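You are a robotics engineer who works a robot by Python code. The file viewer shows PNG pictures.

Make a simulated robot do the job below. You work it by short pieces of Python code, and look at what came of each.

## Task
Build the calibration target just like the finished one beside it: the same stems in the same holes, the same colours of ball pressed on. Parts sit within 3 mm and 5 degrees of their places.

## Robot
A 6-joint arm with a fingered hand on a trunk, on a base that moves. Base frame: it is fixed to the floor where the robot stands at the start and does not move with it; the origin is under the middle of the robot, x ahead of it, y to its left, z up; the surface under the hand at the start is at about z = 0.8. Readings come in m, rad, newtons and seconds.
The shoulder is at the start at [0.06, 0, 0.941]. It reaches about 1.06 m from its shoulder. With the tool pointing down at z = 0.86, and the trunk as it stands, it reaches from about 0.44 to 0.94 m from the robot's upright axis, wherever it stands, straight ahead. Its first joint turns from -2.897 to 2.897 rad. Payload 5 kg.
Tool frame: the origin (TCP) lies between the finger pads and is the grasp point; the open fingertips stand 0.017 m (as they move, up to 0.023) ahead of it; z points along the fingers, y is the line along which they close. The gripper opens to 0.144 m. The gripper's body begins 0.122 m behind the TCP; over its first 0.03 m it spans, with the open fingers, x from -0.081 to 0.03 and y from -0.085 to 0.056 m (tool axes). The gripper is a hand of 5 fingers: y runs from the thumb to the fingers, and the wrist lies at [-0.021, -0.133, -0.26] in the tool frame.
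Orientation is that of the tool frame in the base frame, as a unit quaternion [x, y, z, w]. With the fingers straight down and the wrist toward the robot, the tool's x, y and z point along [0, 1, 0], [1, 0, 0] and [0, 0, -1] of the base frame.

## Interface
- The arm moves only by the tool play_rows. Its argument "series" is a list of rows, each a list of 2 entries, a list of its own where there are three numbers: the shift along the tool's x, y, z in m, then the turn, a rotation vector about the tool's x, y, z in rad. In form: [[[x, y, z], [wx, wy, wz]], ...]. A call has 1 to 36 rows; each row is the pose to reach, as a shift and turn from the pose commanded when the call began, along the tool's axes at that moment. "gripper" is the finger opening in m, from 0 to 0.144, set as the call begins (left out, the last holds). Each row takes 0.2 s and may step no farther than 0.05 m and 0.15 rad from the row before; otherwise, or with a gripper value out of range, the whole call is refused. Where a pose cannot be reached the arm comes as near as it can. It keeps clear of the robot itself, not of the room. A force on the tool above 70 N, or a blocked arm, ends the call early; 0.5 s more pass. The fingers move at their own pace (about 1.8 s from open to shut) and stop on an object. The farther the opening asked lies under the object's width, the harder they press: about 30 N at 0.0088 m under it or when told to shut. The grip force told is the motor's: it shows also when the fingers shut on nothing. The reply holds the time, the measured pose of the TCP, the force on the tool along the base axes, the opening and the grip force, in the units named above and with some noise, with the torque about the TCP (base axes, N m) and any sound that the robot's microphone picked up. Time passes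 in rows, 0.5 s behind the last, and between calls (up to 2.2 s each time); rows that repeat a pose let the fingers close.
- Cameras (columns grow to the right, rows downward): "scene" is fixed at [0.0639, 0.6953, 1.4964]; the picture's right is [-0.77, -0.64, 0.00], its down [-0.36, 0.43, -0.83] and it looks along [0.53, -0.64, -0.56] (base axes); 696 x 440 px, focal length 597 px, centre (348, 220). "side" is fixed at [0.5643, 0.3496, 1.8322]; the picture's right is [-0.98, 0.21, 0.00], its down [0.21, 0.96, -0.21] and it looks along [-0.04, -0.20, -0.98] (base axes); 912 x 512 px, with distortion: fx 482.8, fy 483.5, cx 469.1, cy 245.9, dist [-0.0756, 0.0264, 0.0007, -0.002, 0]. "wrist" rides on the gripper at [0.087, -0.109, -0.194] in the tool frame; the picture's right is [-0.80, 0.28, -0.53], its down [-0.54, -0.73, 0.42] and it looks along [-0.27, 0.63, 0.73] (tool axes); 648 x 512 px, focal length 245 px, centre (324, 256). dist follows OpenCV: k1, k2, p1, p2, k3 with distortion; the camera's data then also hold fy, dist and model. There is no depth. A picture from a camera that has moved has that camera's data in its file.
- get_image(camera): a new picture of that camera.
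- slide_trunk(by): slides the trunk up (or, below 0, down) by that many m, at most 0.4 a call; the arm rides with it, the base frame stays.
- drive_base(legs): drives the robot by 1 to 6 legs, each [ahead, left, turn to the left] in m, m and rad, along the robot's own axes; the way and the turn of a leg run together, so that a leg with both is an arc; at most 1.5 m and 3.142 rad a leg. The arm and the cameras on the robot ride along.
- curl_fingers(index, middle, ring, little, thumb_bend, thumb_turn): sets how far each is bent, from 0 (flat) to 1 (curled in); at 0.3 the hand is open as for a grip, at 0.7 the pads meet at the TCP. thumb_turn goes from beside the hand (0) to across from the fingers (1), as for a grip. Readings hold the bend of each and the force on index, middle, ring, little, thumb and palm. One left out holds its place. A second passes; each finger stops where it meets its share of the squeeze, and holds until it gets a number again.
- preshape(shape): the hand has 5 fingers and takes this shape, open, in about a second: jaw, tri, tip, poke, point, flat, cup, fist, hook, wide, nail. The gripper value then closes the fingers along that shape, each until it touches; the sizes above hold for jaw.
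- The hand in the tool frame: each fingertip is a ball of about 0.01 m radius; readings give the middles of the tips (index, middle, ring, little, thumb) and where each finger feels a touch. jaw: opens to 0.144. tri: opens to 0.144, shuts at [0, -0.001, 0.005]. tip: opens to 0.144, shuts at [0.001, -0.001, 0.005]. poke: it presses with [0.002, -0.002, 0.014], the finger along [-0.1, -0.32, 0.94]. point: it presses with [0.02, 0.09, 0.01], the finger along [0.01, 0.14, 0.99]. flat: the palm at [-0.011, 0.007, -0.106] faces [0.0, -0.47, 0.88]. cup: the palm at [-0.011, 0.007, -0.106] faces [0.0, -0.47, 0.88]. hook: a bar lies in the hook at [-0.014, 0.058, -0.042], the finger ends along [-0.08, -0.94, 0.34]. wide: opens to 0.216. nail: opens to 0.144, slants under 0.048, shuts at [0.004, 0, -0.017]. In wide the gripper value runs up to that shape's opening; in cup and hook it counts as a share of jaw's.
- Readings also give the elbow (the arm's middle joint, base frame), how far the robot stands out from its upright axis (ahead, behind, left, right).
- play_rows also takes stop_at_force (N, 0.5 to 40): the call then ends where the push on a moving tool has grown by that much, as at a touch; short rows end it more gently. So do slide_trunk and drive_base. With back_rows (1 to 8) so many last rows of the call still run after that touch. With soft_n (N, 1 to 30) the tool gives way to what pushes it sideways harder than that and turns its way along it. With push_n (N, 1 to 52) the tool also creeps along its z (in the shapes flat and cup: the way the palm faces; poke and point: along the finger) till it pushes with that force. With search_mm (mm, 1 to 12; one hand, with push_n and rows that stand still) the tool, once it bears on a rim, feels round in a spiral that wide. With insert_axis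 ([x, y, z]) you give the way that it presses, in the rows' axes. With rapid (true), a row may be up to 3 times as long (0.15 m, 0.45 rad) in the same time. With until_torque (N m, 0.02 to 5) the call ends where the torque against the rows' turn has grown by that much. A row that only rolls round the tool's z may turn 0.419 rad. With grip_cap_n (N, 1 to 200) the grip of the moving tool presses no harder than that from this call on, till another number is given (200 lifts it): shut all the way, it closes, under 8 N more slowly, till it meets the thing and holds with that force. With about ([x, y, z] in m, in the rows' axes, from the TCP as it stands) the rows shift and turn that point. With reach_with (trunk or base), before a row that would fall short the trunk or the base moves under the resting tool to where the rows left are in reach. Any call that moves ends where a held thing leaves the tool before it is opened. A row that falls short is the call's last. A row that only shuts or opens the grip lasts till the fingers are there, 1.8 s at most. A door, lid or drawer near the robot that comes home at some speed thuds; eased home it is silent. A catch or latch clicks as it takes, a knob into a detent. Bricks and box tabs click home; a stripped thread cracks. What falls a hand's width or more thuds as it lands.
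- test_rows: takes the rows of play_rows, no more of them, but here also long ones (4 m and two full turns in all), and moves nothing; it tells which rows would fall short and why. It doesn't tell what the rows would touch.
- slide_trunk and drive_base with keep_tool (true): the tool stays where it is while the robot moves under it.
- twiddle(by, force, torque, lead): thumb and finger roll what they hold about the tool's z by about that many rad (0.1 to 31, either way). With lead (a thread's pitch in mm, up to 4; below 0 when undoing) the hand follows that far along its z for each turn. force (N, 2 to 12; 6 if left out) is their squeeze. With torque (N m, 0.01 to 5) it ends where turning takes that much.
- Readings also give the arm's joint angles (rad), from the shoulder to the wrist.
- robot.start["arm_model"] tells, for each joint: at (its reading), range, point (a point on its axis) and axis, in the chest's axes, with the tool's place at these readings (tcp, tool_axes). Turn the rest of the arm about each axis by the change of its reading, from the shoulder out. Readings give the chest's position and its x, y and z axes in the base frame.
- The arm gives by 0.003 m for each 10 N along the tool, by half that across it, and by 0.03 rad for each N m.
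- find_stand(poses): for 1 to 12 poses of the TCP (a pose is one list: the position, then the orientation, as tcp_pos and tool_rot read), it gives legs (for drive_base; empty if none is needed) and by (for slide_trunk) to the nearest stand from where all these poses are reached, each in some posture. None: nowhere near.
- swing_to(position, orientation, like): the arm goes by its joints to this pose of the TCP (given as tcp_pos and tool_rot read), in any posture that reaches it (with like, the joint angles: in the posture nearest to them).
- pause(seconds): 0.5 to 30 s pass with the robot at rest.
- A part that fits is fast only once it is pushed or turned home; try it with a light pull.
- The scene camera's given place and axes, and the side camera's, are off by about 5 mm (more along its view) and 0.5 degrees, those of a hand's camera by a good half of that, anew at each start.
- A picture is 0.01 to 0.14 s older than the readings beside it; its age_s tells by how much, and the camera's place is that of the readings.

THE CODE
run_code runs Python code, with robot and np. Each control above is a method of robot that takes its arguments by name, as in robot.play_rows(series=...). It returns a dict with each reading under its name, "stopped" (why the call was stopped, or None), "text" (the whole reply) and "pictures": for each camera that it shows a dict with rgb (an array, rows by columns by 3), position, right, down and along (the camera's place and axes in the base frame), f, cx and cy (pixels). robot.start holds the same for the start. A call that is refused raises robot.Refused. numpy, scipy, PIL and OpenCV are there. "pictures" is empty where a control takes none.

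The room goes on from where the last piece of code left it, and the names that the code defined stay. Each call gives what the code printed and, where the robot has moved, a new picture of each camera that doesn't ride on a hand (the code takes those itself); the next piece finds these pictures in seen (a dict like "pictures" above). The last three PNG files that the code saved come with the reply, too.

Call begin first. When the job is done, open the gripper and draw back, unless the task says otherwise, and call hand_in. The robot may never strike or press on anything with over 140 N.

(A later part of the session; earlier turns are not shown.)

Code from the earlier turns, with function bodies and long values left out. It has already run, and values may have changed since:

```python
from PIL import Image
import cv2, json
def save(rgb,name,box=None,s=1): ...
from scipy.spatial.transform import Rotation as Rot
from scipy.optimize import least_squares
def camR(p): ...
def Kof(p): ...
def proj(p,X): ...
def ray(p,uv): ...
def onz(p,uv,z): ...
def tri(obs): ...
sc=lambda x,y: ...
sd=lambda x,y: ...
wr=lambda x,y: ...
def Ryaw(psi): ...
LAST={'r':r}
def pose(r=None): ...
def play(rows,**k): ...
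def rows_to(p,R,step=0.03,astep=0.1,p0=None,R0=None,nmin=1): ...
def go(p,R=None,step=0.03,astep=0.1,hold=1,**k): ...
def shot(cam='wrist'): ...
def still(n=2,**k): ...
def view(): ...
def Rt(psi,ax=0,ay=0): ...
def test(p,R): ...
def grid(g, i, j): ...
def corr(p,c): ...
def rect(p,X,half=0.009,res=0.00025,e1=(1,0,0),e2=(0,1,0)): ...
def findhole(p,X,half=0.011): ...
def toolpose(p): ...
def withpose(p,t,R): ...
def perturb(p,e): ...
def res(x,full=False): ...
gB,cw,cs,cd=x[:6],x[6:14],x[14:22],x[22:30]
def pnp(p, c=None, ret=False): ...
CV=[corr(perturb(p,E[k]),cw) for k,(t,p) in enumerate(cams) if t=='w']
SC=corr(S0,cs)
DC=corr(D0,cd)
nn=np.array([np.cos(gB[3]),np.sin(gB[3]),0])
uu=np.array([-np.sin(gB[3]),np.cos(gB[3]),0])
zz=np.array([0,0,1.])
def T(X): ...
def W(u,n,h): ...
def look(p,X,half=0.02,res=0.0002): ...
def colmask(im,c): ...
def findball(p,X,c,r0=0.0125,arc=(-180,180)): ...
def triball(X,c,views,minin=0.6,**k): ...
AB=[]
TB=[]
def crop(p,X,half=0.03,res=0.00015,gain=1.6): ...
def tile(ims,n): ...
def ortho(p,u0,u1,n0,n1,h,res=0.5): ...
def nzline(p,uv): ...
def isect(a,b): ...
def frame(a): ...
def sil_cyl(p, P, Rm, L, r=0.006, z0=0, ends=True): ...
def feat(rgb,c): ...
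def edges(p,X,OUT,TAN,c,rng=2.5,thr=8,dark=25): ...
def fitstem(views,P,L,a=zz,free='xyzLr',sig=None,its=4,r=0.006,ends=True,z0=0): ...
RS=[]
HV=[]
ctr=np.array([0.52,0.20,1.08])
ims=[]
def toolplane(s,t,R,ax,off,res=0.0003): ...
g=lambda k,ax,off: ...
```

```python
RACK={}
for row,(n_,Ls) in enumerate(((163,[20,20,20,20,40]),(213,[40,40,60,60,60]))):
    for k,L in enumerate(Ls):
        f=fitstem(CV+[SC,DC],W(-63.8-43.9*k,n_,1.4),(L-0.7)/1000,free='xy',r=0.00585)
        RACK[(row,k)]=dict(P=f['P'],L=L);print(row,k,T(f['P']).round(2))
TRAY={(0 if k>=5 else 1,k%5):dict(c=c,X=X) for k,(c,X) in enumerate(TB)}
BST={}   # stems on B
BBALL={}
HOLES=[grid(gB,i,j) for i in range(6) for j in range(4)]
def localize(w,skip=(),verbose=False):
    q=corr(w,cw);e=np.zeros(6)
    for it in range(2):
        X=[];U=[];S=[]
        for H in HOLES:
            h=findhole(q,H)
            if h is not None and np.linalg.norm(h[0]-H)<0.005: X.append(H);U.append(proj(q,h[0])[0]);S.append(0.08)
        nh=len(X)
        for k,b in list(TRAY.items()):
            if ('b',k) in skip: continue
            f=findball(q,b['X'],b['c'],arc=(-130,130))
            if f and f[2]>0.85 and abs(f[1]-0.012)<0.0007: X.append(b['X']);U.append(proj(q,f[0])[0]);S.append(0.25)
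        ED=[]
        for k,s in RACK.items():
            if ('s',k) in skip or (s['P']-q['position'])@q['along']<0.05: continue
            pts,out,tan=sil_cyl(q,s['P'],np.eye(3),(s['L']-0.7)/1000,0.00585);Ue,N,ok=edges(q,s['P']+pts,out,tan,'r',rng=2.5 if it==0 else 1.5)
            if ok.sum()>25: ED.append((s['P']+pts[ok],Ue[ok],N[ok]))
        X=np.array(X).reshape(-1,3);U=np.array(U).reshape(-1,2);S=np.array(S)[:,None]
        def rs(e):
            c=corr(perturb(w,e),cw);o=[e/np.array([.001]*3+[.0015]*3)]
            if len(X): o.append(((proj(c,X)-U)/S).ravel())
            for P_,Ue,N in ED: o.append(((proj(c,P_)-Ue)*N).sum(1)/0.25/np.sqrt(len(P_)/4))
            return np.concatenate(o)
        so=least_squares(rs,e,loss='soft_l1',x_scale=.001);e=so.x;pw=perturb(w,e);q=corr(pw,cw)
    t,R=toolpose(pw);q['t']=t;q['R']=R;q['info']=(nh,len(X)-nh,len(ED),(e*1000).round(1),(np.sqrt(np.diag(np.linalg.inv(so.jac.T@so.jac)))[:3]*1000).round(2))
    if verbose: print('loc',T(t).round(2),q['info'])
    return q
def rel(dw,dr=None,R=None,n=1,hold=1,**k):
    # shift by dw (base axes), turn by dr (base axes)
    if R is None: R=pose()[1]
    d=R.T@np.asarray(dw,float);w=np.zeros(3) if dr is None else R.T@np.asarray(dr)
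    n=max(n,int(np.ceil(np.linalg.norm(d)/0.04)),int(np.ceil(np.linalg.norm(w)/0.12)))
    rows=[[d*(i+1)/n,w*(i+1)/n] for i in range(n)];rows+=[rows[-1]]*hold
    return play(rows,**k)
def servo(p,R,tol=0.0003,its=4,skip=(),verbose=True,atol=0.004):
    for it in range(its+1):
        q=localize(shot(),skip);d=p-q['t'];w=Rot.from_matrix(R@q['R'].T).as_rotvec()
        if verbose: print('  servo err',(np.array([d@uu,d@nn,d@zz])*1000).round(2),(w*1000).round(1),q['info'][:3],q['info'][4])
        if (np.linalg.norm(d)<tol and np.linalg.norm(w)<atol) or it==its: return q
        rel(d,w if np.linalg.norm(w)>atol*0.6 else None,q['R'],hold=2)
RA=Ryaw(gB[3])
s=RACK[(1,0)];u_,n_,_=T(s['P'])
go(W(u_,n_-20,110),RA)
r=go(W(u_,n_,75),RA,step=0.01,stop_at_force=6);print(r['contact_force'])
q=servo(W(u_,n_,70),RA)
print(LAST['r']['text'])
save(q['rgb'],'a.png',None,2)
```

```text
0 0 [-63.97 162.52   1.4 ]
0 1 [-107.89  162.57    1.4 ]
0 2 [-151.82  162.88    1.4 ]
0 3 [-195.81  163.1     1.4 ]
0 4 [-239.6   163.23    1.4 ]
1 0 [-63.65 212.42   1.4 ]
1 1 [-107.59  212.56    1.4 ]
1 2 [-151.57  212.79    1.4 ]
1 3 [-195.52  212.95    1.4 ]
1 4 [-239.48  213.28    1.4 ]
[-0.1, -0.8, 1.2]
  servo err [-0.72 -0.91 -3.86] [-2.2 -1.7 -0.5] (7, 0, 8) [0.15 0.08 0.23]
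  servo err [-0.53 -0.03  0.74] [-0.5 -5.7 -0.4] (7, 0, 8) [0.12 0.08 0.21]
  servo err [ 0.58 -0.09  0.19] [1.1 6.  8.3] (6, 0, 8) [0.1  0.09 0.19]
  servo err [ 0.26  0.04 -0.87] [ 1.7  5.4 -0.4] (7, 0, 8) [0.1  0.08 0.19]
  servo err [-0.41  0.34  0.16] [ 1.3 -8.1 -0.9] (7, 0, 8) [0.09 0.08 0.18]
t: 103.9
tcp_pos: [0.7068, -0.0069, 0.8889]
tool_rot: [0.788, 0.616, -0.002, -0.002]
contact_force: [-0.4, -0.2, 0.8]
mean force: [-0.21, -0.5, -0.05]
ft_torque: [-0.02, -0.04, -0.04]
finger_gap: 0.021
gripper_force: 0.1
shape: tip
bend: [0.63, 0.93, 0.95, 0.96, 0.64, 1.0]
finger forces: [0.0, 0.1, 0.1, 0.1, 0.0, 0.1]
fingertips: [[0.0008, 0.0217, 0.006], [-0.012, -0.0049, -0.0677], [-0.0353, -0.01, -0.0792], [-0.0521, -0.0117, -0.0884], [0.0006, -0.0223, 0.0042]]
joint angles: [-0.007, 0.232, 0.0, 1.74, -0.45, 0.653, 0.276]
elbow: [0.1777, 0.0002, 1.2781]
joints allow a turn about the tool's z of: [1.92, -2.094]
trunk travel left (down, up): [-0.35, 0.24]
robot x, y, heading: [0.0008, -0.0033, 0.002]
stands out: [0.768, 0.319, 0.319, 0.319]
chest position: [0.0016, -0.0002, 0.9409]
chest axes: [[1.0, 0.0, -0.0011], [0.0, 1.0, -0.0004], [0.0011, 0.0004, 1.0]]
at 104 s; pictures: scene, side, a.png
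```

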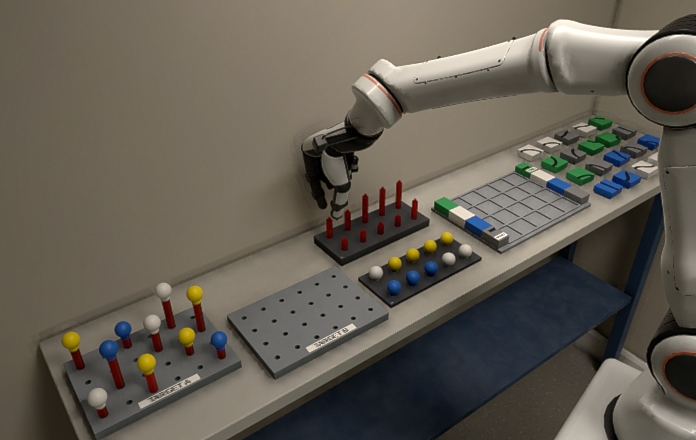

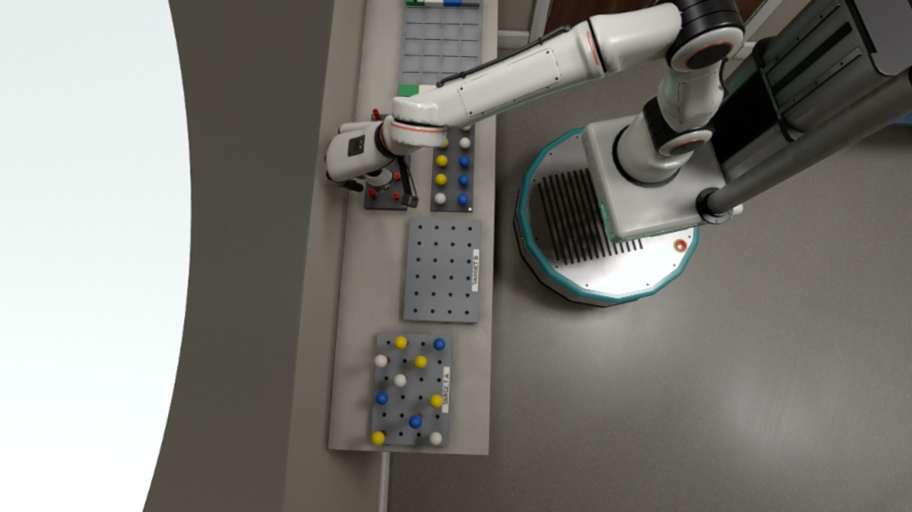

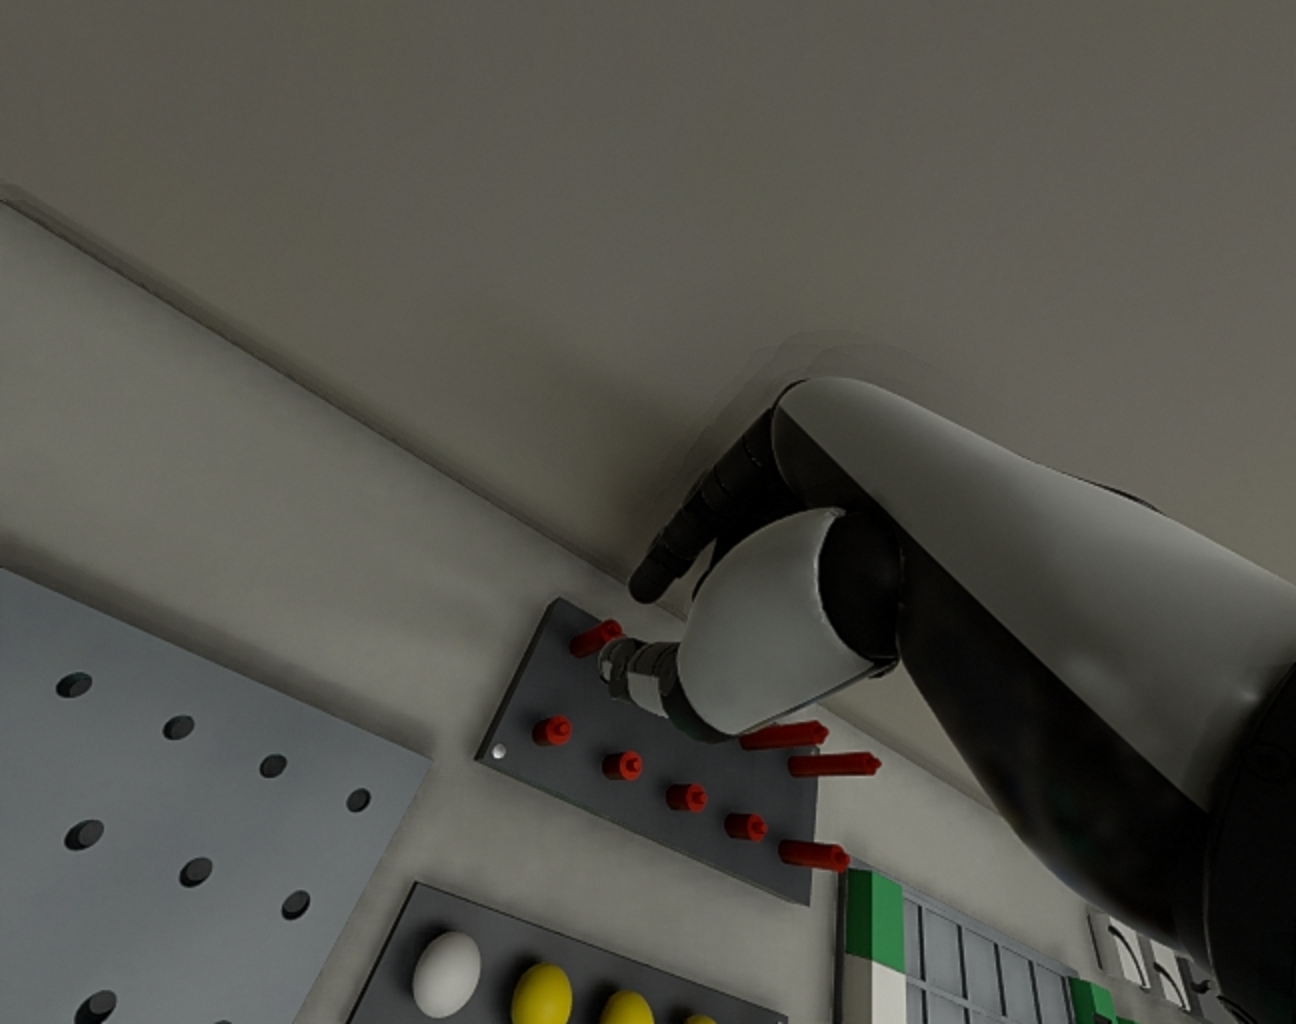

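```python
def servo(p,R,tol=0.0004,its=4,skip=(),verbose=True,atol=0.012,ztol=0.001,gain=0.85):
    for it in range(its+1):
        q=localize(shot(),skip);d=p-q['t'];w=Rot.from_matrix(R@q['R'].T).as_rotvec()
        if verbose: print('  servo err',(np.array([d@uu,d@nn,d@zz])*1000).round(2),(w*1000).round(1),q['info'][:3])
        if (np.linalg.norm(d[:2])<tol and abs(d[2])<ztol and np.linalg.norm(w)<atol) or it==its: return q
        rel(d*(gain if np.linalg.norm(d)<0.002 else 1),w*0.7 if np.linalg.norm(w)>atol else None,q['R'],hold=2)
def st(r=None):
    r=r or LAST['r'];ex={k:v for k,v in r.items() if k not in robot.start and k not in('mean force',"joints allow a turn about the tool's z of")}
    print('t',r['t'],'tcp',T(r['tcp_pos']).round(1),'F',r.get('mean force',r['contact_force']),'gap',r['finger_gap'],'grip',r['gripper_force'],r['finger forces'],np.array(r['fingertips'])[[0,4]].ravel()*1000,ex)
GO=np.array([0.0006,-0.0003,0])  # pinch centre in tool frame
tgt=W(u_,n_,37)-RA@GO
r=rel(tgt-q['t'],n=6,stop_at_force=4);st()
q0=servo(tgt,RA,skip=[('s',(1,0))])
r=still(6,gripper=0.0,grip_cap_n=15);st()
r=still(3);st()
q1=localize(shot(),[('s',(1,0))],True)
c=lambda q,X=None,half=0.035:crop(q,q['t']+q['R']@[0,0,0.015] if X is None else X,half,half/250)
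s1=corr(shot('scene'),cs)
save(tile([c(q0),c(q1),c(s1,q1['t']-[0,0,0.015])],3),'a.png')
```

```text
t 105.8 tcp [-65.  211.3  35.8] F [-0.4, 0.0, 0.3] gap 0.021 grip 0.0 [0.1, 0.1, 0.0, 0.0, 0.1, 0.1] [  0.8  21.7   6.    0.6 -22.3   4.2] {}
  servo err [0.24 0.36 0.54] [ 1.9 -9.1 -0.8] (5, 0, 7)
  servo err [-0.29 -0.46 -0.17] [ 1.7 -8.6 -0.5] (5, 0, 7)
  servo err [ 0.22  0.56 -0.2 ] [ 1.2 -8.4 -0.4] (5, 0, 7)
  servo err [-0.38 -0.31 -0.05] [ 1.3 -9.6 -0.1] (5, 0, 7)
  servo err [-0.39 -0.3  -0.14] [ 1.8 -8.9 -0.4] (5, 0, 7)
t 110.8 tcp [-64.7 213.7  35.2] F [0.12, -0.09, 0.13] gap 0.0095 grip 15.6 [14.1, 0.0, 0.0, 0.0, 13.7, 0.0] [  0.9  14.1   4.7  -0.2 -15.    3.8] {'touch': [[0.001, 0.0064, 0.0052], None, None, None, [0.0007, -0.006, 0.0044]]}
t 111.5 tcp [-64.7 213.7  35.2] F [0.25, 0.12, -0.07] gap 0.0095 grip 14.7 [14.2, 0.0, 0.0, 0.0, 13.8, 0.0] [  0.9  14.1   4.7  -0.2 -15.    3.8] {'touch': [[0.0009, 0.0066, 0.0054], None, None, None, [0.0006, -0.0065, 0.0032]]}
loc [-63.88 213.12  37.01] (5, 0, 7, array([-0.4,  0.4, -1.1, -1. , -1.3, -0.3]), array([0.06, 0.06, 0.2 ]))
at 112 s; pictures: scene, side, a.png
```

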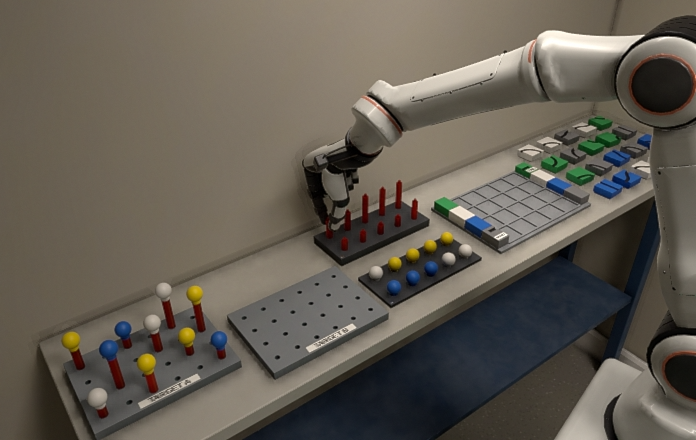

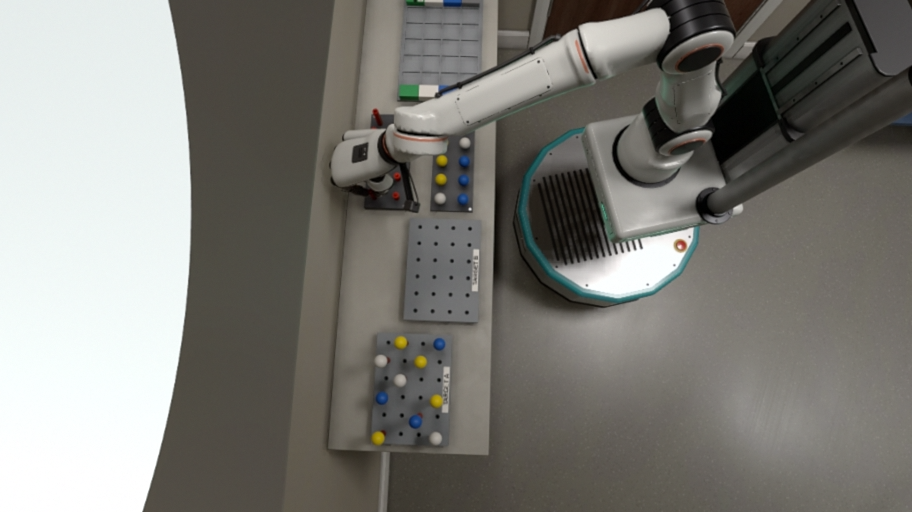

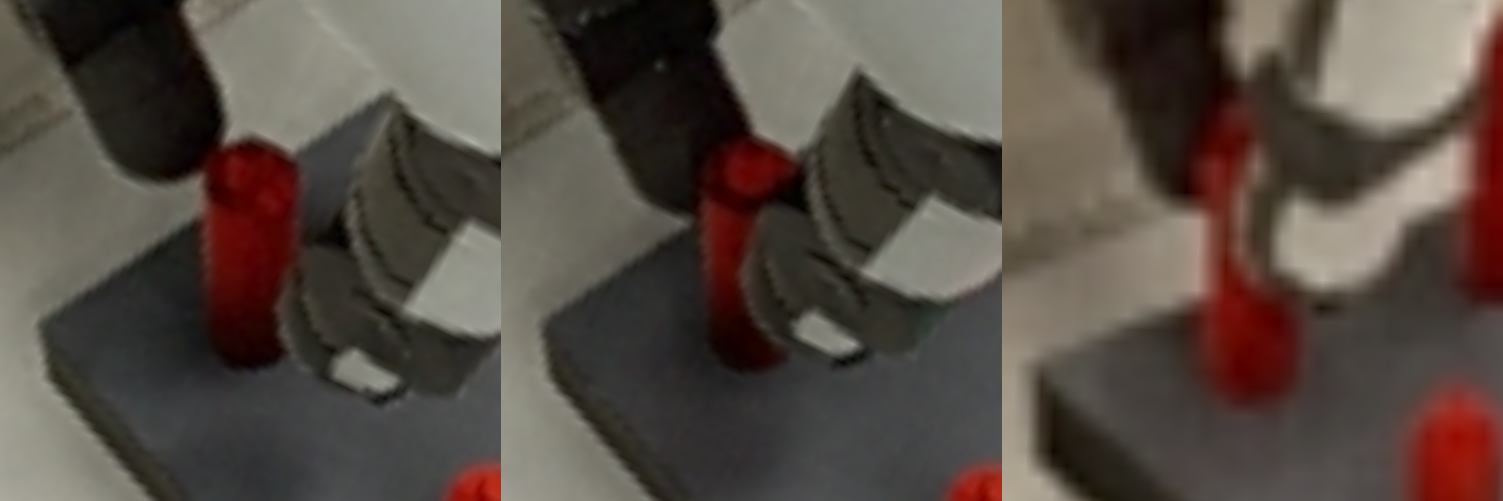

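```python
Pin=q1['R'].T@(RACK[(1,0)]['P']-zz*0.0014-q1['t']);ain=q1['R'].T@zz;print(Pin*1000,ain)
for k in range(3):
    r=rel(zz*0.003,n=2,hold=2);st()
r=rel(zz*0.035,n=6,hold=2);st()
held=RACK.pop((1,0))
q2=localize(shot(),verbose=True)
r=go(W(-40,140,90),RA,step=0.02);st()
r=go(W(140,108,70),RA,step=0.02);st()
q3=localize(shot(),verbose=True);s3=corr(shot('scene'),cs)
save(tile([c(q1),c(q2),c(q3),c(s3,q3['t']-[0,0,0.015])],2),'a.png')
```

```text
[ 0.3597 -0.4056 37.0117] [-0.0033 -0.0079 -1.    ]
t 112.4 tcp [-64.3 213.7  39.4] F [-0.01, 0.22, -0.14] gap 0.0095 grip 14.7 [14.1, 0.0, 0.0, 0.1, 13.9, 0.1] [  0.9  14.1   4.7  -0.2 -15.    3.8] {'touch': [[0.0005, 0.007, 0.0048], None, None, None, [0.0009, -0.006, 0.0042]]}
t 113.3 tcp [-64.4 213.2  42.9] F [0.44, 0.19, -0.88] gap 0.0095 grip 15.6 [14.1, 0.0, 0.0, 0.0, 13.9, 0.0] [  0.9  14.1   4.7  -0.2 -15.    3.8] {'touch': [[0.0005, 0.0068, 0.0048], None, None, None, [0.0006, -0.0052, 0.0036]]}
t 114.2 tcp [-63.3 214.   45. ] F [0.13, -0.28, -0.22] gap 0.0095 grip 15.1 [14.2, 0.1, 0.0, 0.0, 13.8, 0.1] [  0.9  14.1   4.7  -0.2 -15.    3.8] {'touch': [[0.0007, 0.0073, 0.0053], None, None, None, [0.0011, -0.0057, 0.0041]]}
t 115.9 tcp [-65.4 212.1  79.5] F [0.12, 0.05, 0.39] gap 0.0095 grip 14.9 [13.9, 0.0, 0.0, 0.0, 13.9, 0.0] [  0.9  14.1   4.7  -0.2 -15.    3.8] {'touch': [[0.0019, 0.0069, 0.0052], None, None, None, [0.001, -0.006, 0.0044]]}
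loc [-64.38 212.41  80.49] (7, 0, 7, array([-0.3,  0.9,  0. ,  0.1, -0.4,  0.6]), array([0.1 , 0.09, 0.19]))
t 117.2 tcp [-39.5 139.9  91.8] F [-0.7, 0.1, -0.1] gap 0.0095 grip 15.7 [14.0, 0.1, 0.0, 0.1, 13.8, 0.0] [  0.9  14.1   4.7  -0.2 -15.    3.8] {'touch': [[0.0003, 0.0069, 0.0052], None, None, None, [0.0012, -0.0058, 0.0045]]}
t 120.3 tcp [139.8 108.1  70. ] F [-0.3, -0.1, -0.7] gap 0.0095 grip 14.8 [14.0, 0.0, 0.0, 0.0, 13.9, 0.0] [  0.9  13.2   4.9  -0.2 -15.    3.8] {'touch': [[0.0013, 0.0068, 0.0047], None, None, None, [0.0011, -0.0052, 0.0042]]}
loc [140.24 108.47  69.73] (21, 5, 7, array([ 0.2,  1.1,  0.4, -0.3,  0.6, -0.9]), array([0.07, 0.04, 0.12]))
at 120 s; pictures: scene, side, a.png
```

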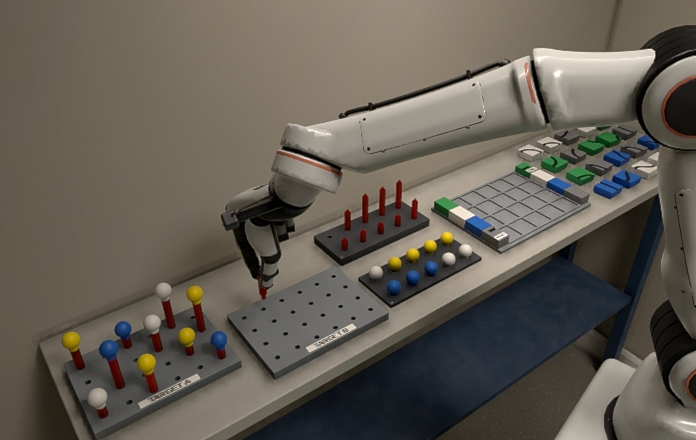

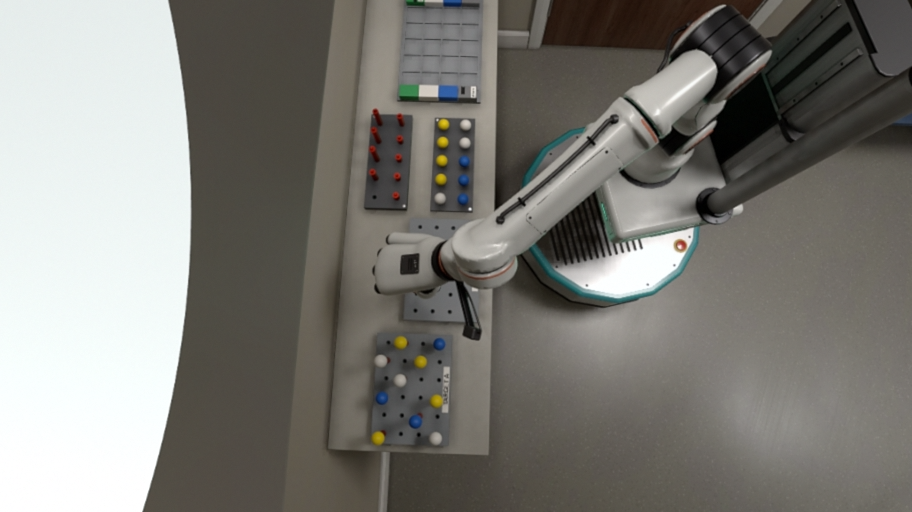

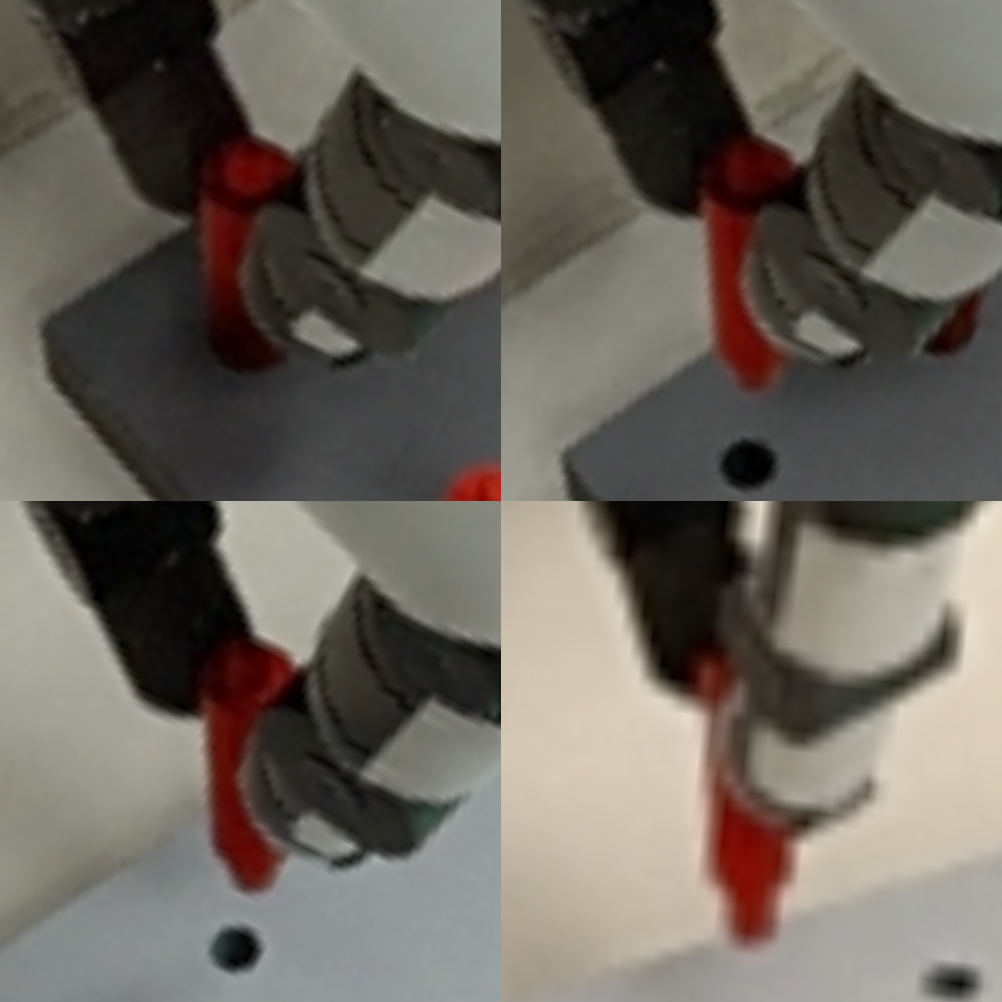

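```python
def intool(p,t,R):
    q=dict(p);q['position']=R.T@(p['position']-t);q['right'],q['down'],q['along']=camR(p)@R;return q
def handcaps(r=None):
    f=np.array((r or LAST['r'])['fingertips'])*1000;I=f[0];Th=f[4];di=I[1]-21.7;dt=Th[1]+22.3
    Id=np.array([2,35+di*.85,-8]);Ip=np.array([4,46+di*.55,-38]);Im=np.array([8,46,-105.])
    Ti=np.array([1,-37+dt*.85,-16]);Tm=np.array([3,-50+dt*.45,-62]);Tb=np.array([10,-42,-110.])
    C=[(I,Id,9.5),(Id,Ip,10),(Ip,Im,11),(Th,Ti,10.5),(Ti,Ti,13),(Ti,Tm,12),(Tm,Tm,16),(Tm+[3,3,-15],Tb,21),
       ([-17,5,-39],[-17,45,-41],10),([-17,5,-39],[-12,-5,-68],10),([-17,45,-41],[-15,46,-110],10),([-38,7,-47],[-40,45,-48],10),([-38,7,-47],[-35,-10,-79],10),([-40,45,-48],[-40,44,-115],10),([-56,5,-60],[-65,35,-65],10),([-56,5,-60],[-52,-12,-88],10),([-65,35,-65],[-70,35,-120],10)]
    return [(np.array(a,float)/1000,np.array(b,float)/1000,c/1000) for a,b,c in C]
def segdist(X,a,b):
    d=b-a;t=np.clip(((X-a)@d)/(d@d+1e-12),0,1);return np.linalg.norm(X-a-t[...,None]*d,axis=-1)
def hidden(cam,X,caps,m=0.0012):
    v=cam['position']-X;v/=np.linalg.norm(v,axis=1)[:,None];Y=X[:,None,:]+v[:,None,:]*np.arange(0.0,0.16,0.002)[None,:,None]
    h=np.zeros(len(X),bool)
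    for a,b,r in caps: h|=(segdist(Y,a,b)<r+m).any(1)
    return h
PEG=dict(L=0.010,r=0.0035)
def stem_pts(cam,P,Rm,L):
    # local frame: z up along the stem, origin at the underside of the body
    c=Rm.T@(cam['position']-P);a0=np.arctan2(c[1],c[0]);tanel=c[2]/np.hypot(c[0],c[1]);out=[]
    def ring(r,z,angs,part):
        for a in angs: e=np.array([np.cos(a),np.sin(a),0]);out.append((e,r,z,np.array([-e[1],e[0],0]),part))
    for sg in(-1,1):
        a=a0+sg*np.pi/2;e=np.array([np.cos(a),np.sin(a),0])
        for z in np.arange(0.001,L-0.0009,0.001): out.append((e,0.006,z,np.array([0,0,1.]),0))
        for z in np.arange(-PEG['L']+0.001,-0.0049*tanel-0.001,0.0007): out.append((e,PEG['r'],z,np.array([0,0,1.]),1))
    ring(0.006,0,a0+np.array([-1.3,-1.1,-.95,.95,1.1,1.3]),0)
    ring(PEG['r'],-PEG['L'],a0+np.linspace(-1.1,1.1,11),2)
    ring(0.006,L,a0+np.pi+np.array([-1.3,-1.1,-.9,-.7,.7,.9,1.1,1.3]),0)
    return [np.array([o[k] for o in out]) for k in range(5)]
def fitheld(cams,P0,a0,L,sig,caps,its=4,peg=False):
    # params: shift of pinch point (3), tilts about tool x,y (2), peg dL, peg dr, edge bias
    a0=a0/np.linalg.norm(a0);e1=np.array([1.,0,0]);e1-=a0*(a0@e1);e1/=np.linalg.norm(e1);Rm=np.c_[e1,np.cross(a0,e1),a0]
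    piv=P0+a0*((0.0045-P0[2])/a0[2]);x=np.zeros(8)
    def tr(x,Y): return piv+x[:3]+(Y-piv)@Rot.from_rotvec([x[3],x[4],0]).as_matrix().T
    def model(x,e,r,z,part):
        return tr(x,P0+(e*(r+x[7]+x[6]*(part>0))[:,None]+np.outer(z-x[5]*(part==2),[0,0,1]))@Rm.T)
    for it in range(its):
        D=[]
        for p in cams:
            e,r,z,tan,part=stem_pts(p,P0,Rm,L);X=model(x,e,r,z,part);Ue,N,ok=edges(p,X,e@Rm.T,tan@Rm.T,'r',rng=2.5 if it<2 else 1.5,dark=0)
            ok&=~hidden(p,X,caps)
            if ok.sum()>3: D.append((p,e[ok],r[ok],z[ok],part[ok],Ue[ok],N[ok]))
        def rs(x): return np.concatenate([((proj(p,model(x,e,r,z,part))-Ue)*N).sum(1)/0.3 for p,e,r,z,part,Ue,N in D]+[x/np.r_[sig,[.003,.001] if peg else [1e-5,1e-5],.0002]])
        so=least_squares(rs,x,loss='soft_l1',x_scale=.001);x=so.x
    P=tr(x,P0[None])[0];a=Rot.from_rotvec([x[3],x[4],0]).as_matrix()@a0
    return dict(P=P,a=a,tip=P-a*(PEG['L']+x[5]),x=x,D=D,n=[len(d[1]) for d in D],med=np.median(np.abs(so.fun))*.3,sd=np.sqrt(np.diag(np.linalg.inv(so.jac.T@so.jac))),model=[(d[0],proj(d[0],model(x,*d[1:5])),d[5]) for d in D])
def showfit(f,X,half=22,s=11):
    ims=[]
    for p,U,Ue in f['model']:
        c0=proj(p,X)[0].round().astype(int);im=np.array(Image.fromarray(p['rgb']).crop((c0[0]-half,c0[1]-half,c0[0]+half,c0[1]+half)).resize((2*half*s,)*2,Image.BICUBIC));im=np.clip(im*1.4,0,255).astype(np.uint8)
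        for pts,col in((U,(0,255,255)),(Ue,(255,255,0))):
            for u in pts: cv2.circle(im,tuple(((u-c0+half+.5)*s).astype(int).tolist()),1,col,-1)
        ims.append(im)
    return ims
def both():
    q=localize(shot());s=corr(shot('scene'),cs);return q,[intool(q,q['t'],q['R']),intool(s,q['t'],q['R'])]
MV=[]
for dps in (0,35,70,-40,0):
    go(W(110,50,75),Ryaw(gB[3]+np.radians(dps)),hold=3);q,cc=both();MV.append(cc);print(q['info'])
caps=handcaps()
f=fitheld([m[1] for m in MV]+[MV[0][0]],Pin,ain,0.04,[.002,.002,.002,.1,.1],caps,peg=True)
print(f['P']*1000,f['a'],f['tip']*1000,f['x']*1000,f['sd']*1000,f['n'],f['med'])
save(tile(showfit(f,np.array([0,0,0.02])),3),'a.png')
```

```text
(18, 5, 2, array([-0.5,  0.9,  0.6, -0.3,  0.3,  0.2]), array([0.08, 0.06, 0.11]))
(19, 0, 8, array([-0.6,  1.2, -0.3, -1. ,  0.2, -0. ]), array([0.08, 0.05, 0.09]))
(20, 0, 1, array([-1.7,  0.2,  0.6, -0.2, -0.5, -0.3]), array([0.08, 0.07, 0.08]))
(15, 0, 1, array([ 0.4, -1.1,  0.1, -0.6,  0.1, -0.8]), array([0.09, 0.08, 0.13]))
(18, 4, 2, array([ 0.6,  0.2,  0.8,  0.8, -1.2, -0.1]), array([0.09, 0.06, 0.11]))
[ 0.7209 -1.3935 35.5623] [ 0.0392  0.0136 -0.9991] [ 0.3218 -1.5321 45.7258] [  1.7429  -0.289   -1.4226  21.5026 -42.5053   0.1723   0.2261  -0.4665] [0.1085 0.1007 0.1827 3.5619 3.5445 0.2501 0.0781 0.0396] [77, 82, 83, 40, 75, 61] 0.14898459194960328
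at 133 s; pictures: scene, side, a.png
```

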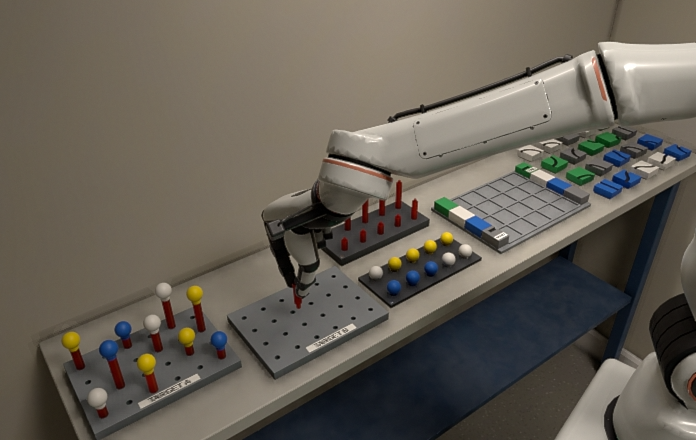

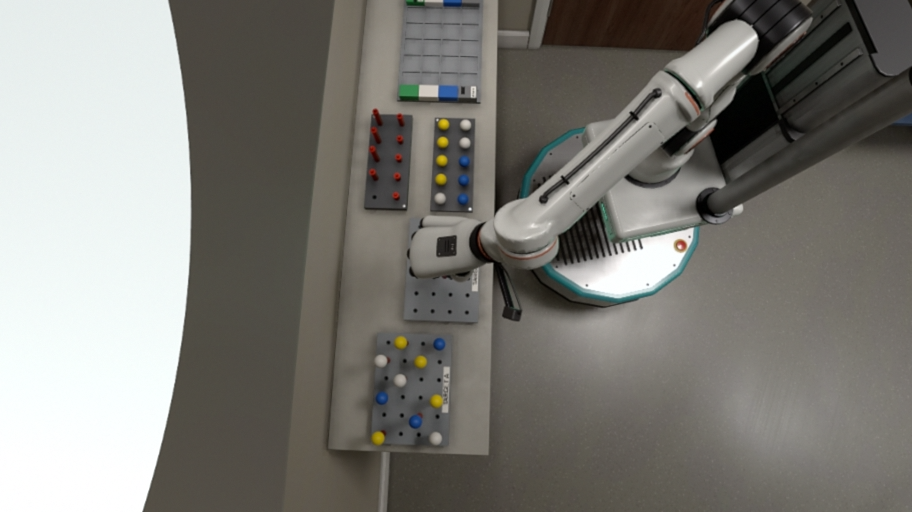

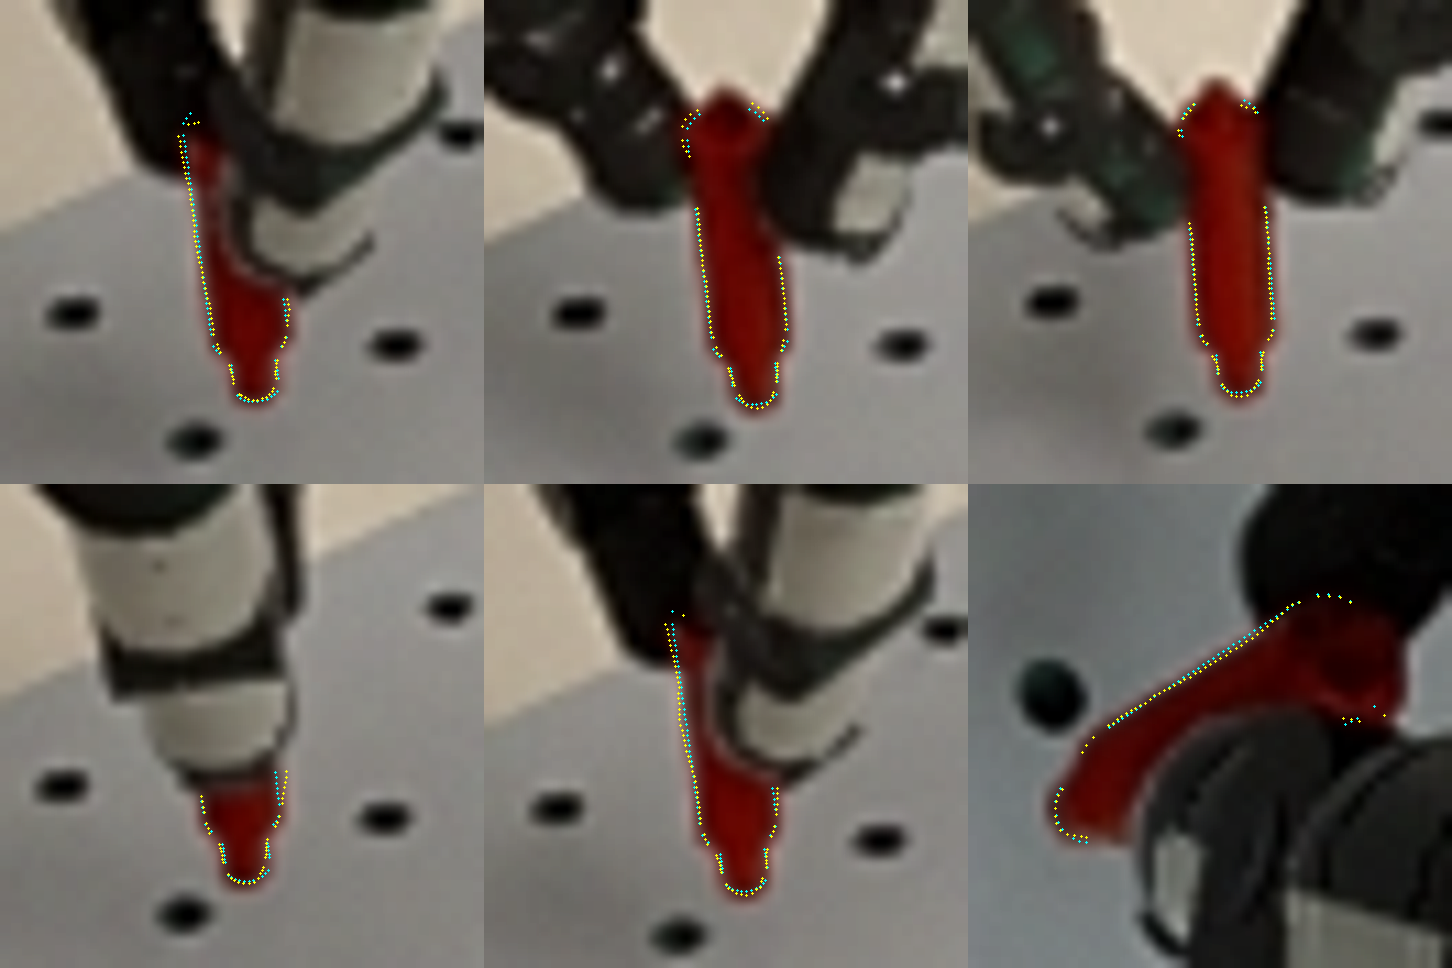

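```python
PEG=dict(L=0.010,r=0.0037)
seq=[intool(q_,q_['t'],q_['R']) for q_ in(q1,q2,q3)]+[m[0] for m in MV]
ims=[]
for p in seq:
    g=fitheld([p],f['P'],f['a'],0.04,[.002,.0005,1e-5,.01,.1],caps);print(g['tip']*1000,g['a'],g['x'][:5]*1000,g['n'],round(g['med'],2));ims+=showfit(g,np.array([0,0,0.02]),s=9)
save(tile(ims,4),'a.png')
g=fitheld([m[1] for m in MV],Pin,ain,0.04,[.002,.002,.002,.1,.1],caps);print('scene only',g['tip']*1000,g['a'],g['x']*1000)
g=fitheld([m[0] for m in MV],Pin,ain,0.04,[.002,.002,.002,.1,.1],caps);print('wrist only',g['tip']*1000,g['a'],g['x']*1000)
st(still(2))
```

```text
[ 1.1143 -2.296  45.584 ] [ 0.0097  0.0126 -0.9999] [-0.4286 -0.8085  0.0001 -1.0258 29.5669] [40] 0.07
[ 0.2269 -1.2693 45.579 ] [ 0.0191  0.0109 -0.9998] [-0.9295  0.149  -0.     -2.7124 20.1569] [62] 0.13
[ 0.1773 -1.1892 45.5767] [ 0.0179  0.0166 -0.9997] [-1.0261  0.4619 -0.0001  2.9547 21.3027] [65] 0.17
[ 0.1697 -1.2033 45.5781] [ 0.0201  0.0112 -0.9997] [-0.9471  0.227  -0.0001 -2.4197 19.1907] [64] 0.13
[ 0.9838 -1.7049 45.5666] [ 0.0042  0.0328 -0.9995] [-0.7824  0.6112 -0.0001 19.1494 35.0068] [65] 0.07
[ 1.1005 -1.3503 45.577 ] [ 0.0122  0.0208 -0.9997] [-0.3387  0.476  -0.0001  7.2213 27.0423] [65] 0.12
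[ 0.3425 -1.5722 45.574 ] [ 0.0222  0.0154 -0.9996] [-0.6861  0.0323 -0.      1.8218 17.0449] [63] 0.14
[ 0.6023 -1.7751 45.5715] [ 0.0226  0.0185 -0.9996] [-0.4096 -0.0448 -0.      4.8846 16.6394] [64] 0.12
scene only [ 0.2505 -1.5903 45.619 ] [ 0.0474  0.0168 -0.9987] [  2.0106  -0.216   -1.3407  24.6493 -50.6479   0.0005   0.0012  -0.4464]
wrist only [ 0.5332 -1.3954 46.0017] [ 0.0117  0.0306 -0.9995] [  0.7781   0.5678  -0.9882  38.498  -14.9889  -0.0002  -0.0018  -0.2411]
t 133.9 tcp [109.9  49.4  76.3] F [0.1, -0.01, 0.05] gap 0.0089 grip 15.1 [13.8, 0.0, 0.1, 0.0, 13.7, 0.0] [  1.8  13.9   5.7  -0.9 -13.8   4.5] {'touch': [[0.0004, 0.006, 0.0047], None, None, None, [0.0012, -0.0063, 0.0039]]}
at 134 s; pictures: scene, side, a.png
```

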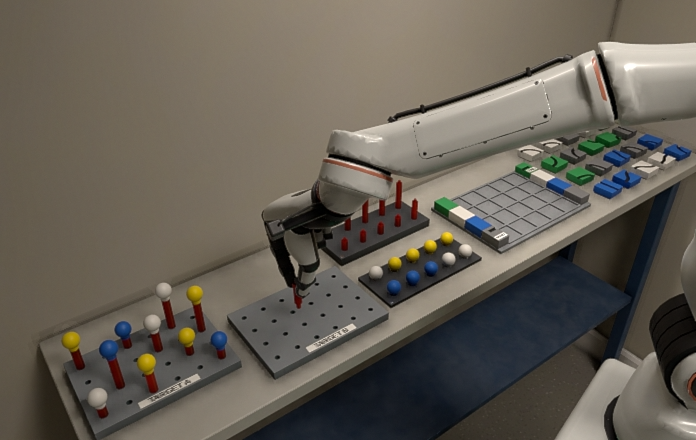

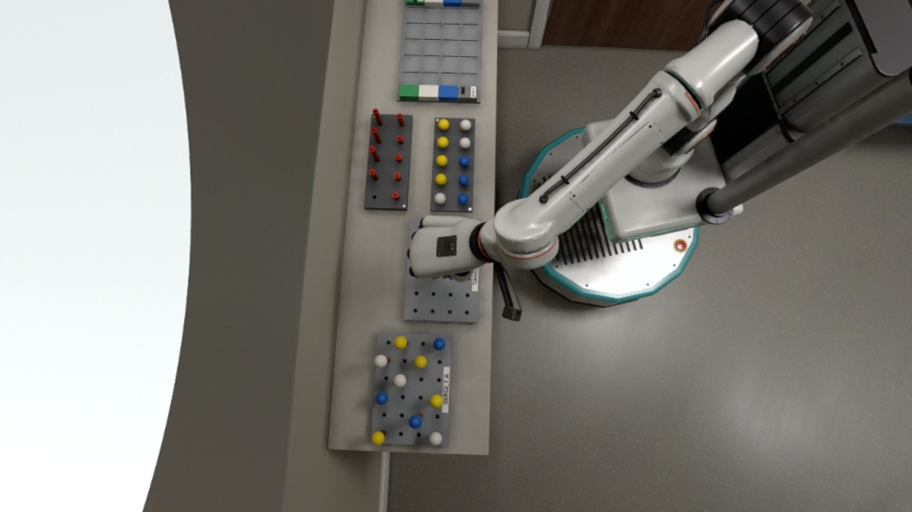

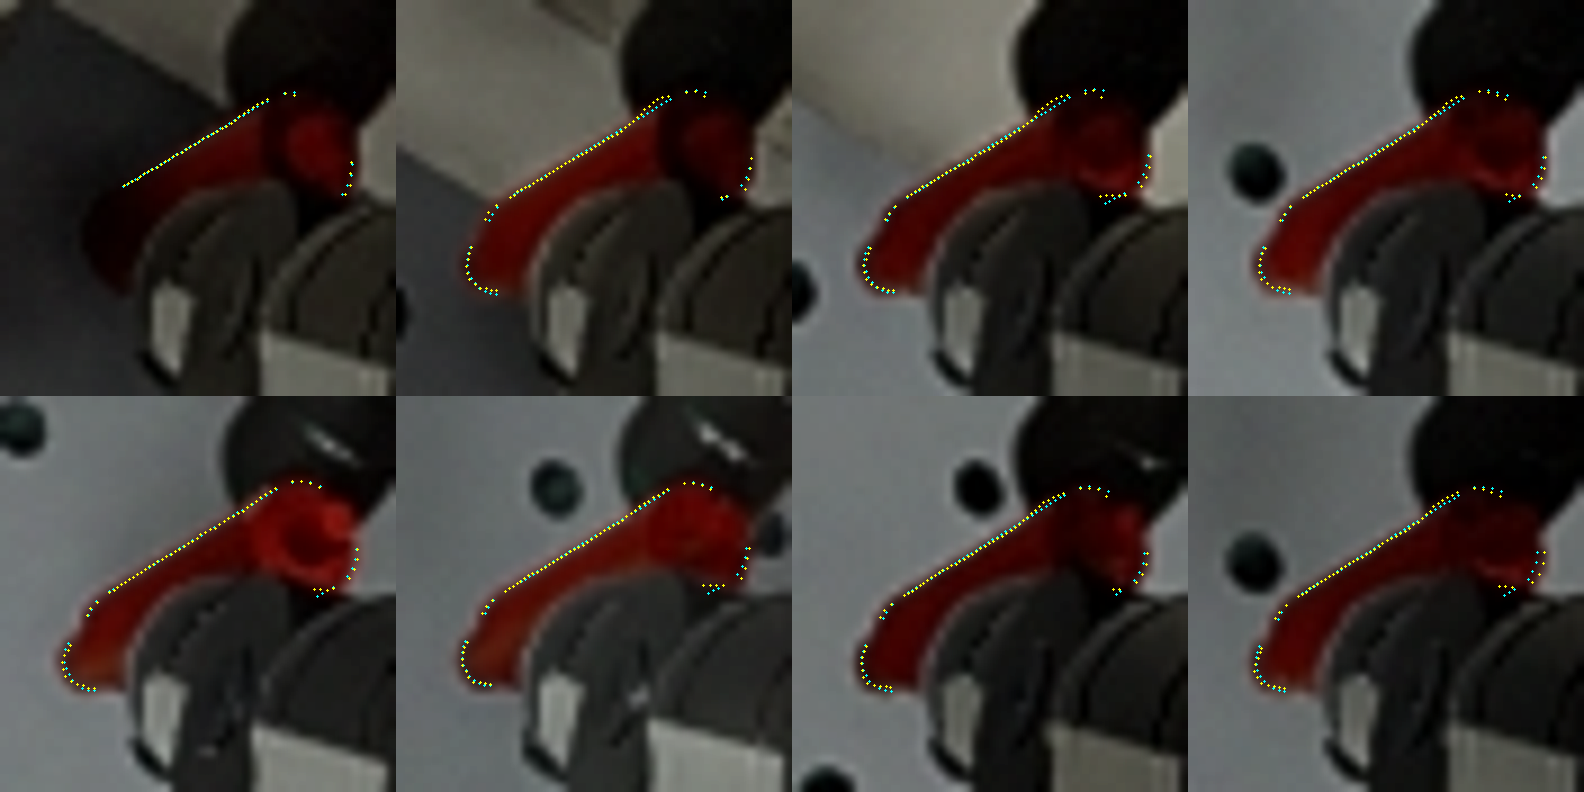

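```python
def upright(R,a):
    v=R@a;ax=np.cross(v,zz);return Rot.from_rotvec(ax/np.linalg.norm(ax)*np.arcsin(np.linalg.norm(ax))).as_matrix()@R
def servo_pt(X,pt,R,tol=0.00035,its=5,skip=(),atol=0.012,ztol=0.001,gain=0.7,verbose=True):
    for it in range(its+1):
        q=localize(shot(),skip);d=X-(q['t']+q['R']@pt);w=Rot.from_matrix(R@q['R'].T).as_rotvec()
        if verbose: print('  err',(np.array([d@uu,d@nn,d@zz])*1000).round(2),(w*1000).round(1),q['info'][:3])
        q['err']=d
        if (np.linalg.norm(d[:2])<tol and abs(d[2])<ztol and np.linalg.norm(w)<atol) or it==its: return q
        if np.linalg.norm(w)>atol: w=w*0.8;d=d-np.cross(w,q['R']@pt)
        else: w=None
        if abs(d[2])<ztol*0.6: d[2]=0
        rel(d*(gain if np.linalg.norm(d)<0.002 else 1),w,q['R'],hold=2)
tip=np.array([0.0004,-0.0014,0.0457]);a=np.array([0.025,0.018,-1]);a/=np.linalg.norm(a)
H=grid(gB,5,3);R=upright(RA,a)
go(H+zz*0.012-R@tip,R,step=0.02)
q=servo_pt(H+zz*0.003,tip,R)
s=corr(shot('scene'),cs)
r=rel(-zz*0.008,n=8,stop_at_force=3);st()
qa=localize(shot(),verbose=True);print('tip',T(qa['t']+qa['R']@tip)-T(H));sa=corr(shot('scene'),cs)
save(tile([c(q,H+zz*.015),c(s,H+zz*.015),c(qa,H+zz*.015),c(sa,H+zz*.015)],2),'a.png')
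```

```text
err [ 1.12  0.17 -7.88] [ 0.1 -5.3  1.5] (19, 4, 3)
  err [ 0.23  0.2  -0.11] [-0.2 -5.6  1.3] (19, 4, 2)
STOPPED: stopped in row 5: the force on the tool changed by as much as was asked; the commanded pose now lies on the row's line, as far along as the tool got
t 137.8 tcp [179.3 106.9  47.6] F [0.8, -0.4, 1.9] gap 0.0085 grip 14.9 [13.7, 0.1, 0.0, 0.0, 14.0, 0.0] [  2.3  13.7   6.3   2.1 -14.6   4.4] {'touch': [[0.0011, 0.0076, 0.0049], None, None, None, [0.0022, -0.0058, 0.0043]], 'stopped in row 5': "the force on the tool changed by as much as was asked; the commanded pose now lies on the row's line, as far along as the tool got"}
loc [179.   108.37  47.94] (19, 4, 2, array([-0.3, -1.3,  0. , -0.8, -0.6, -1.7]), array([0.06, 0.06, 0.17]))
tip [ 0.8169 -0.2395  2.2444]
at 138 s; pictures: scene, side, a.png
```

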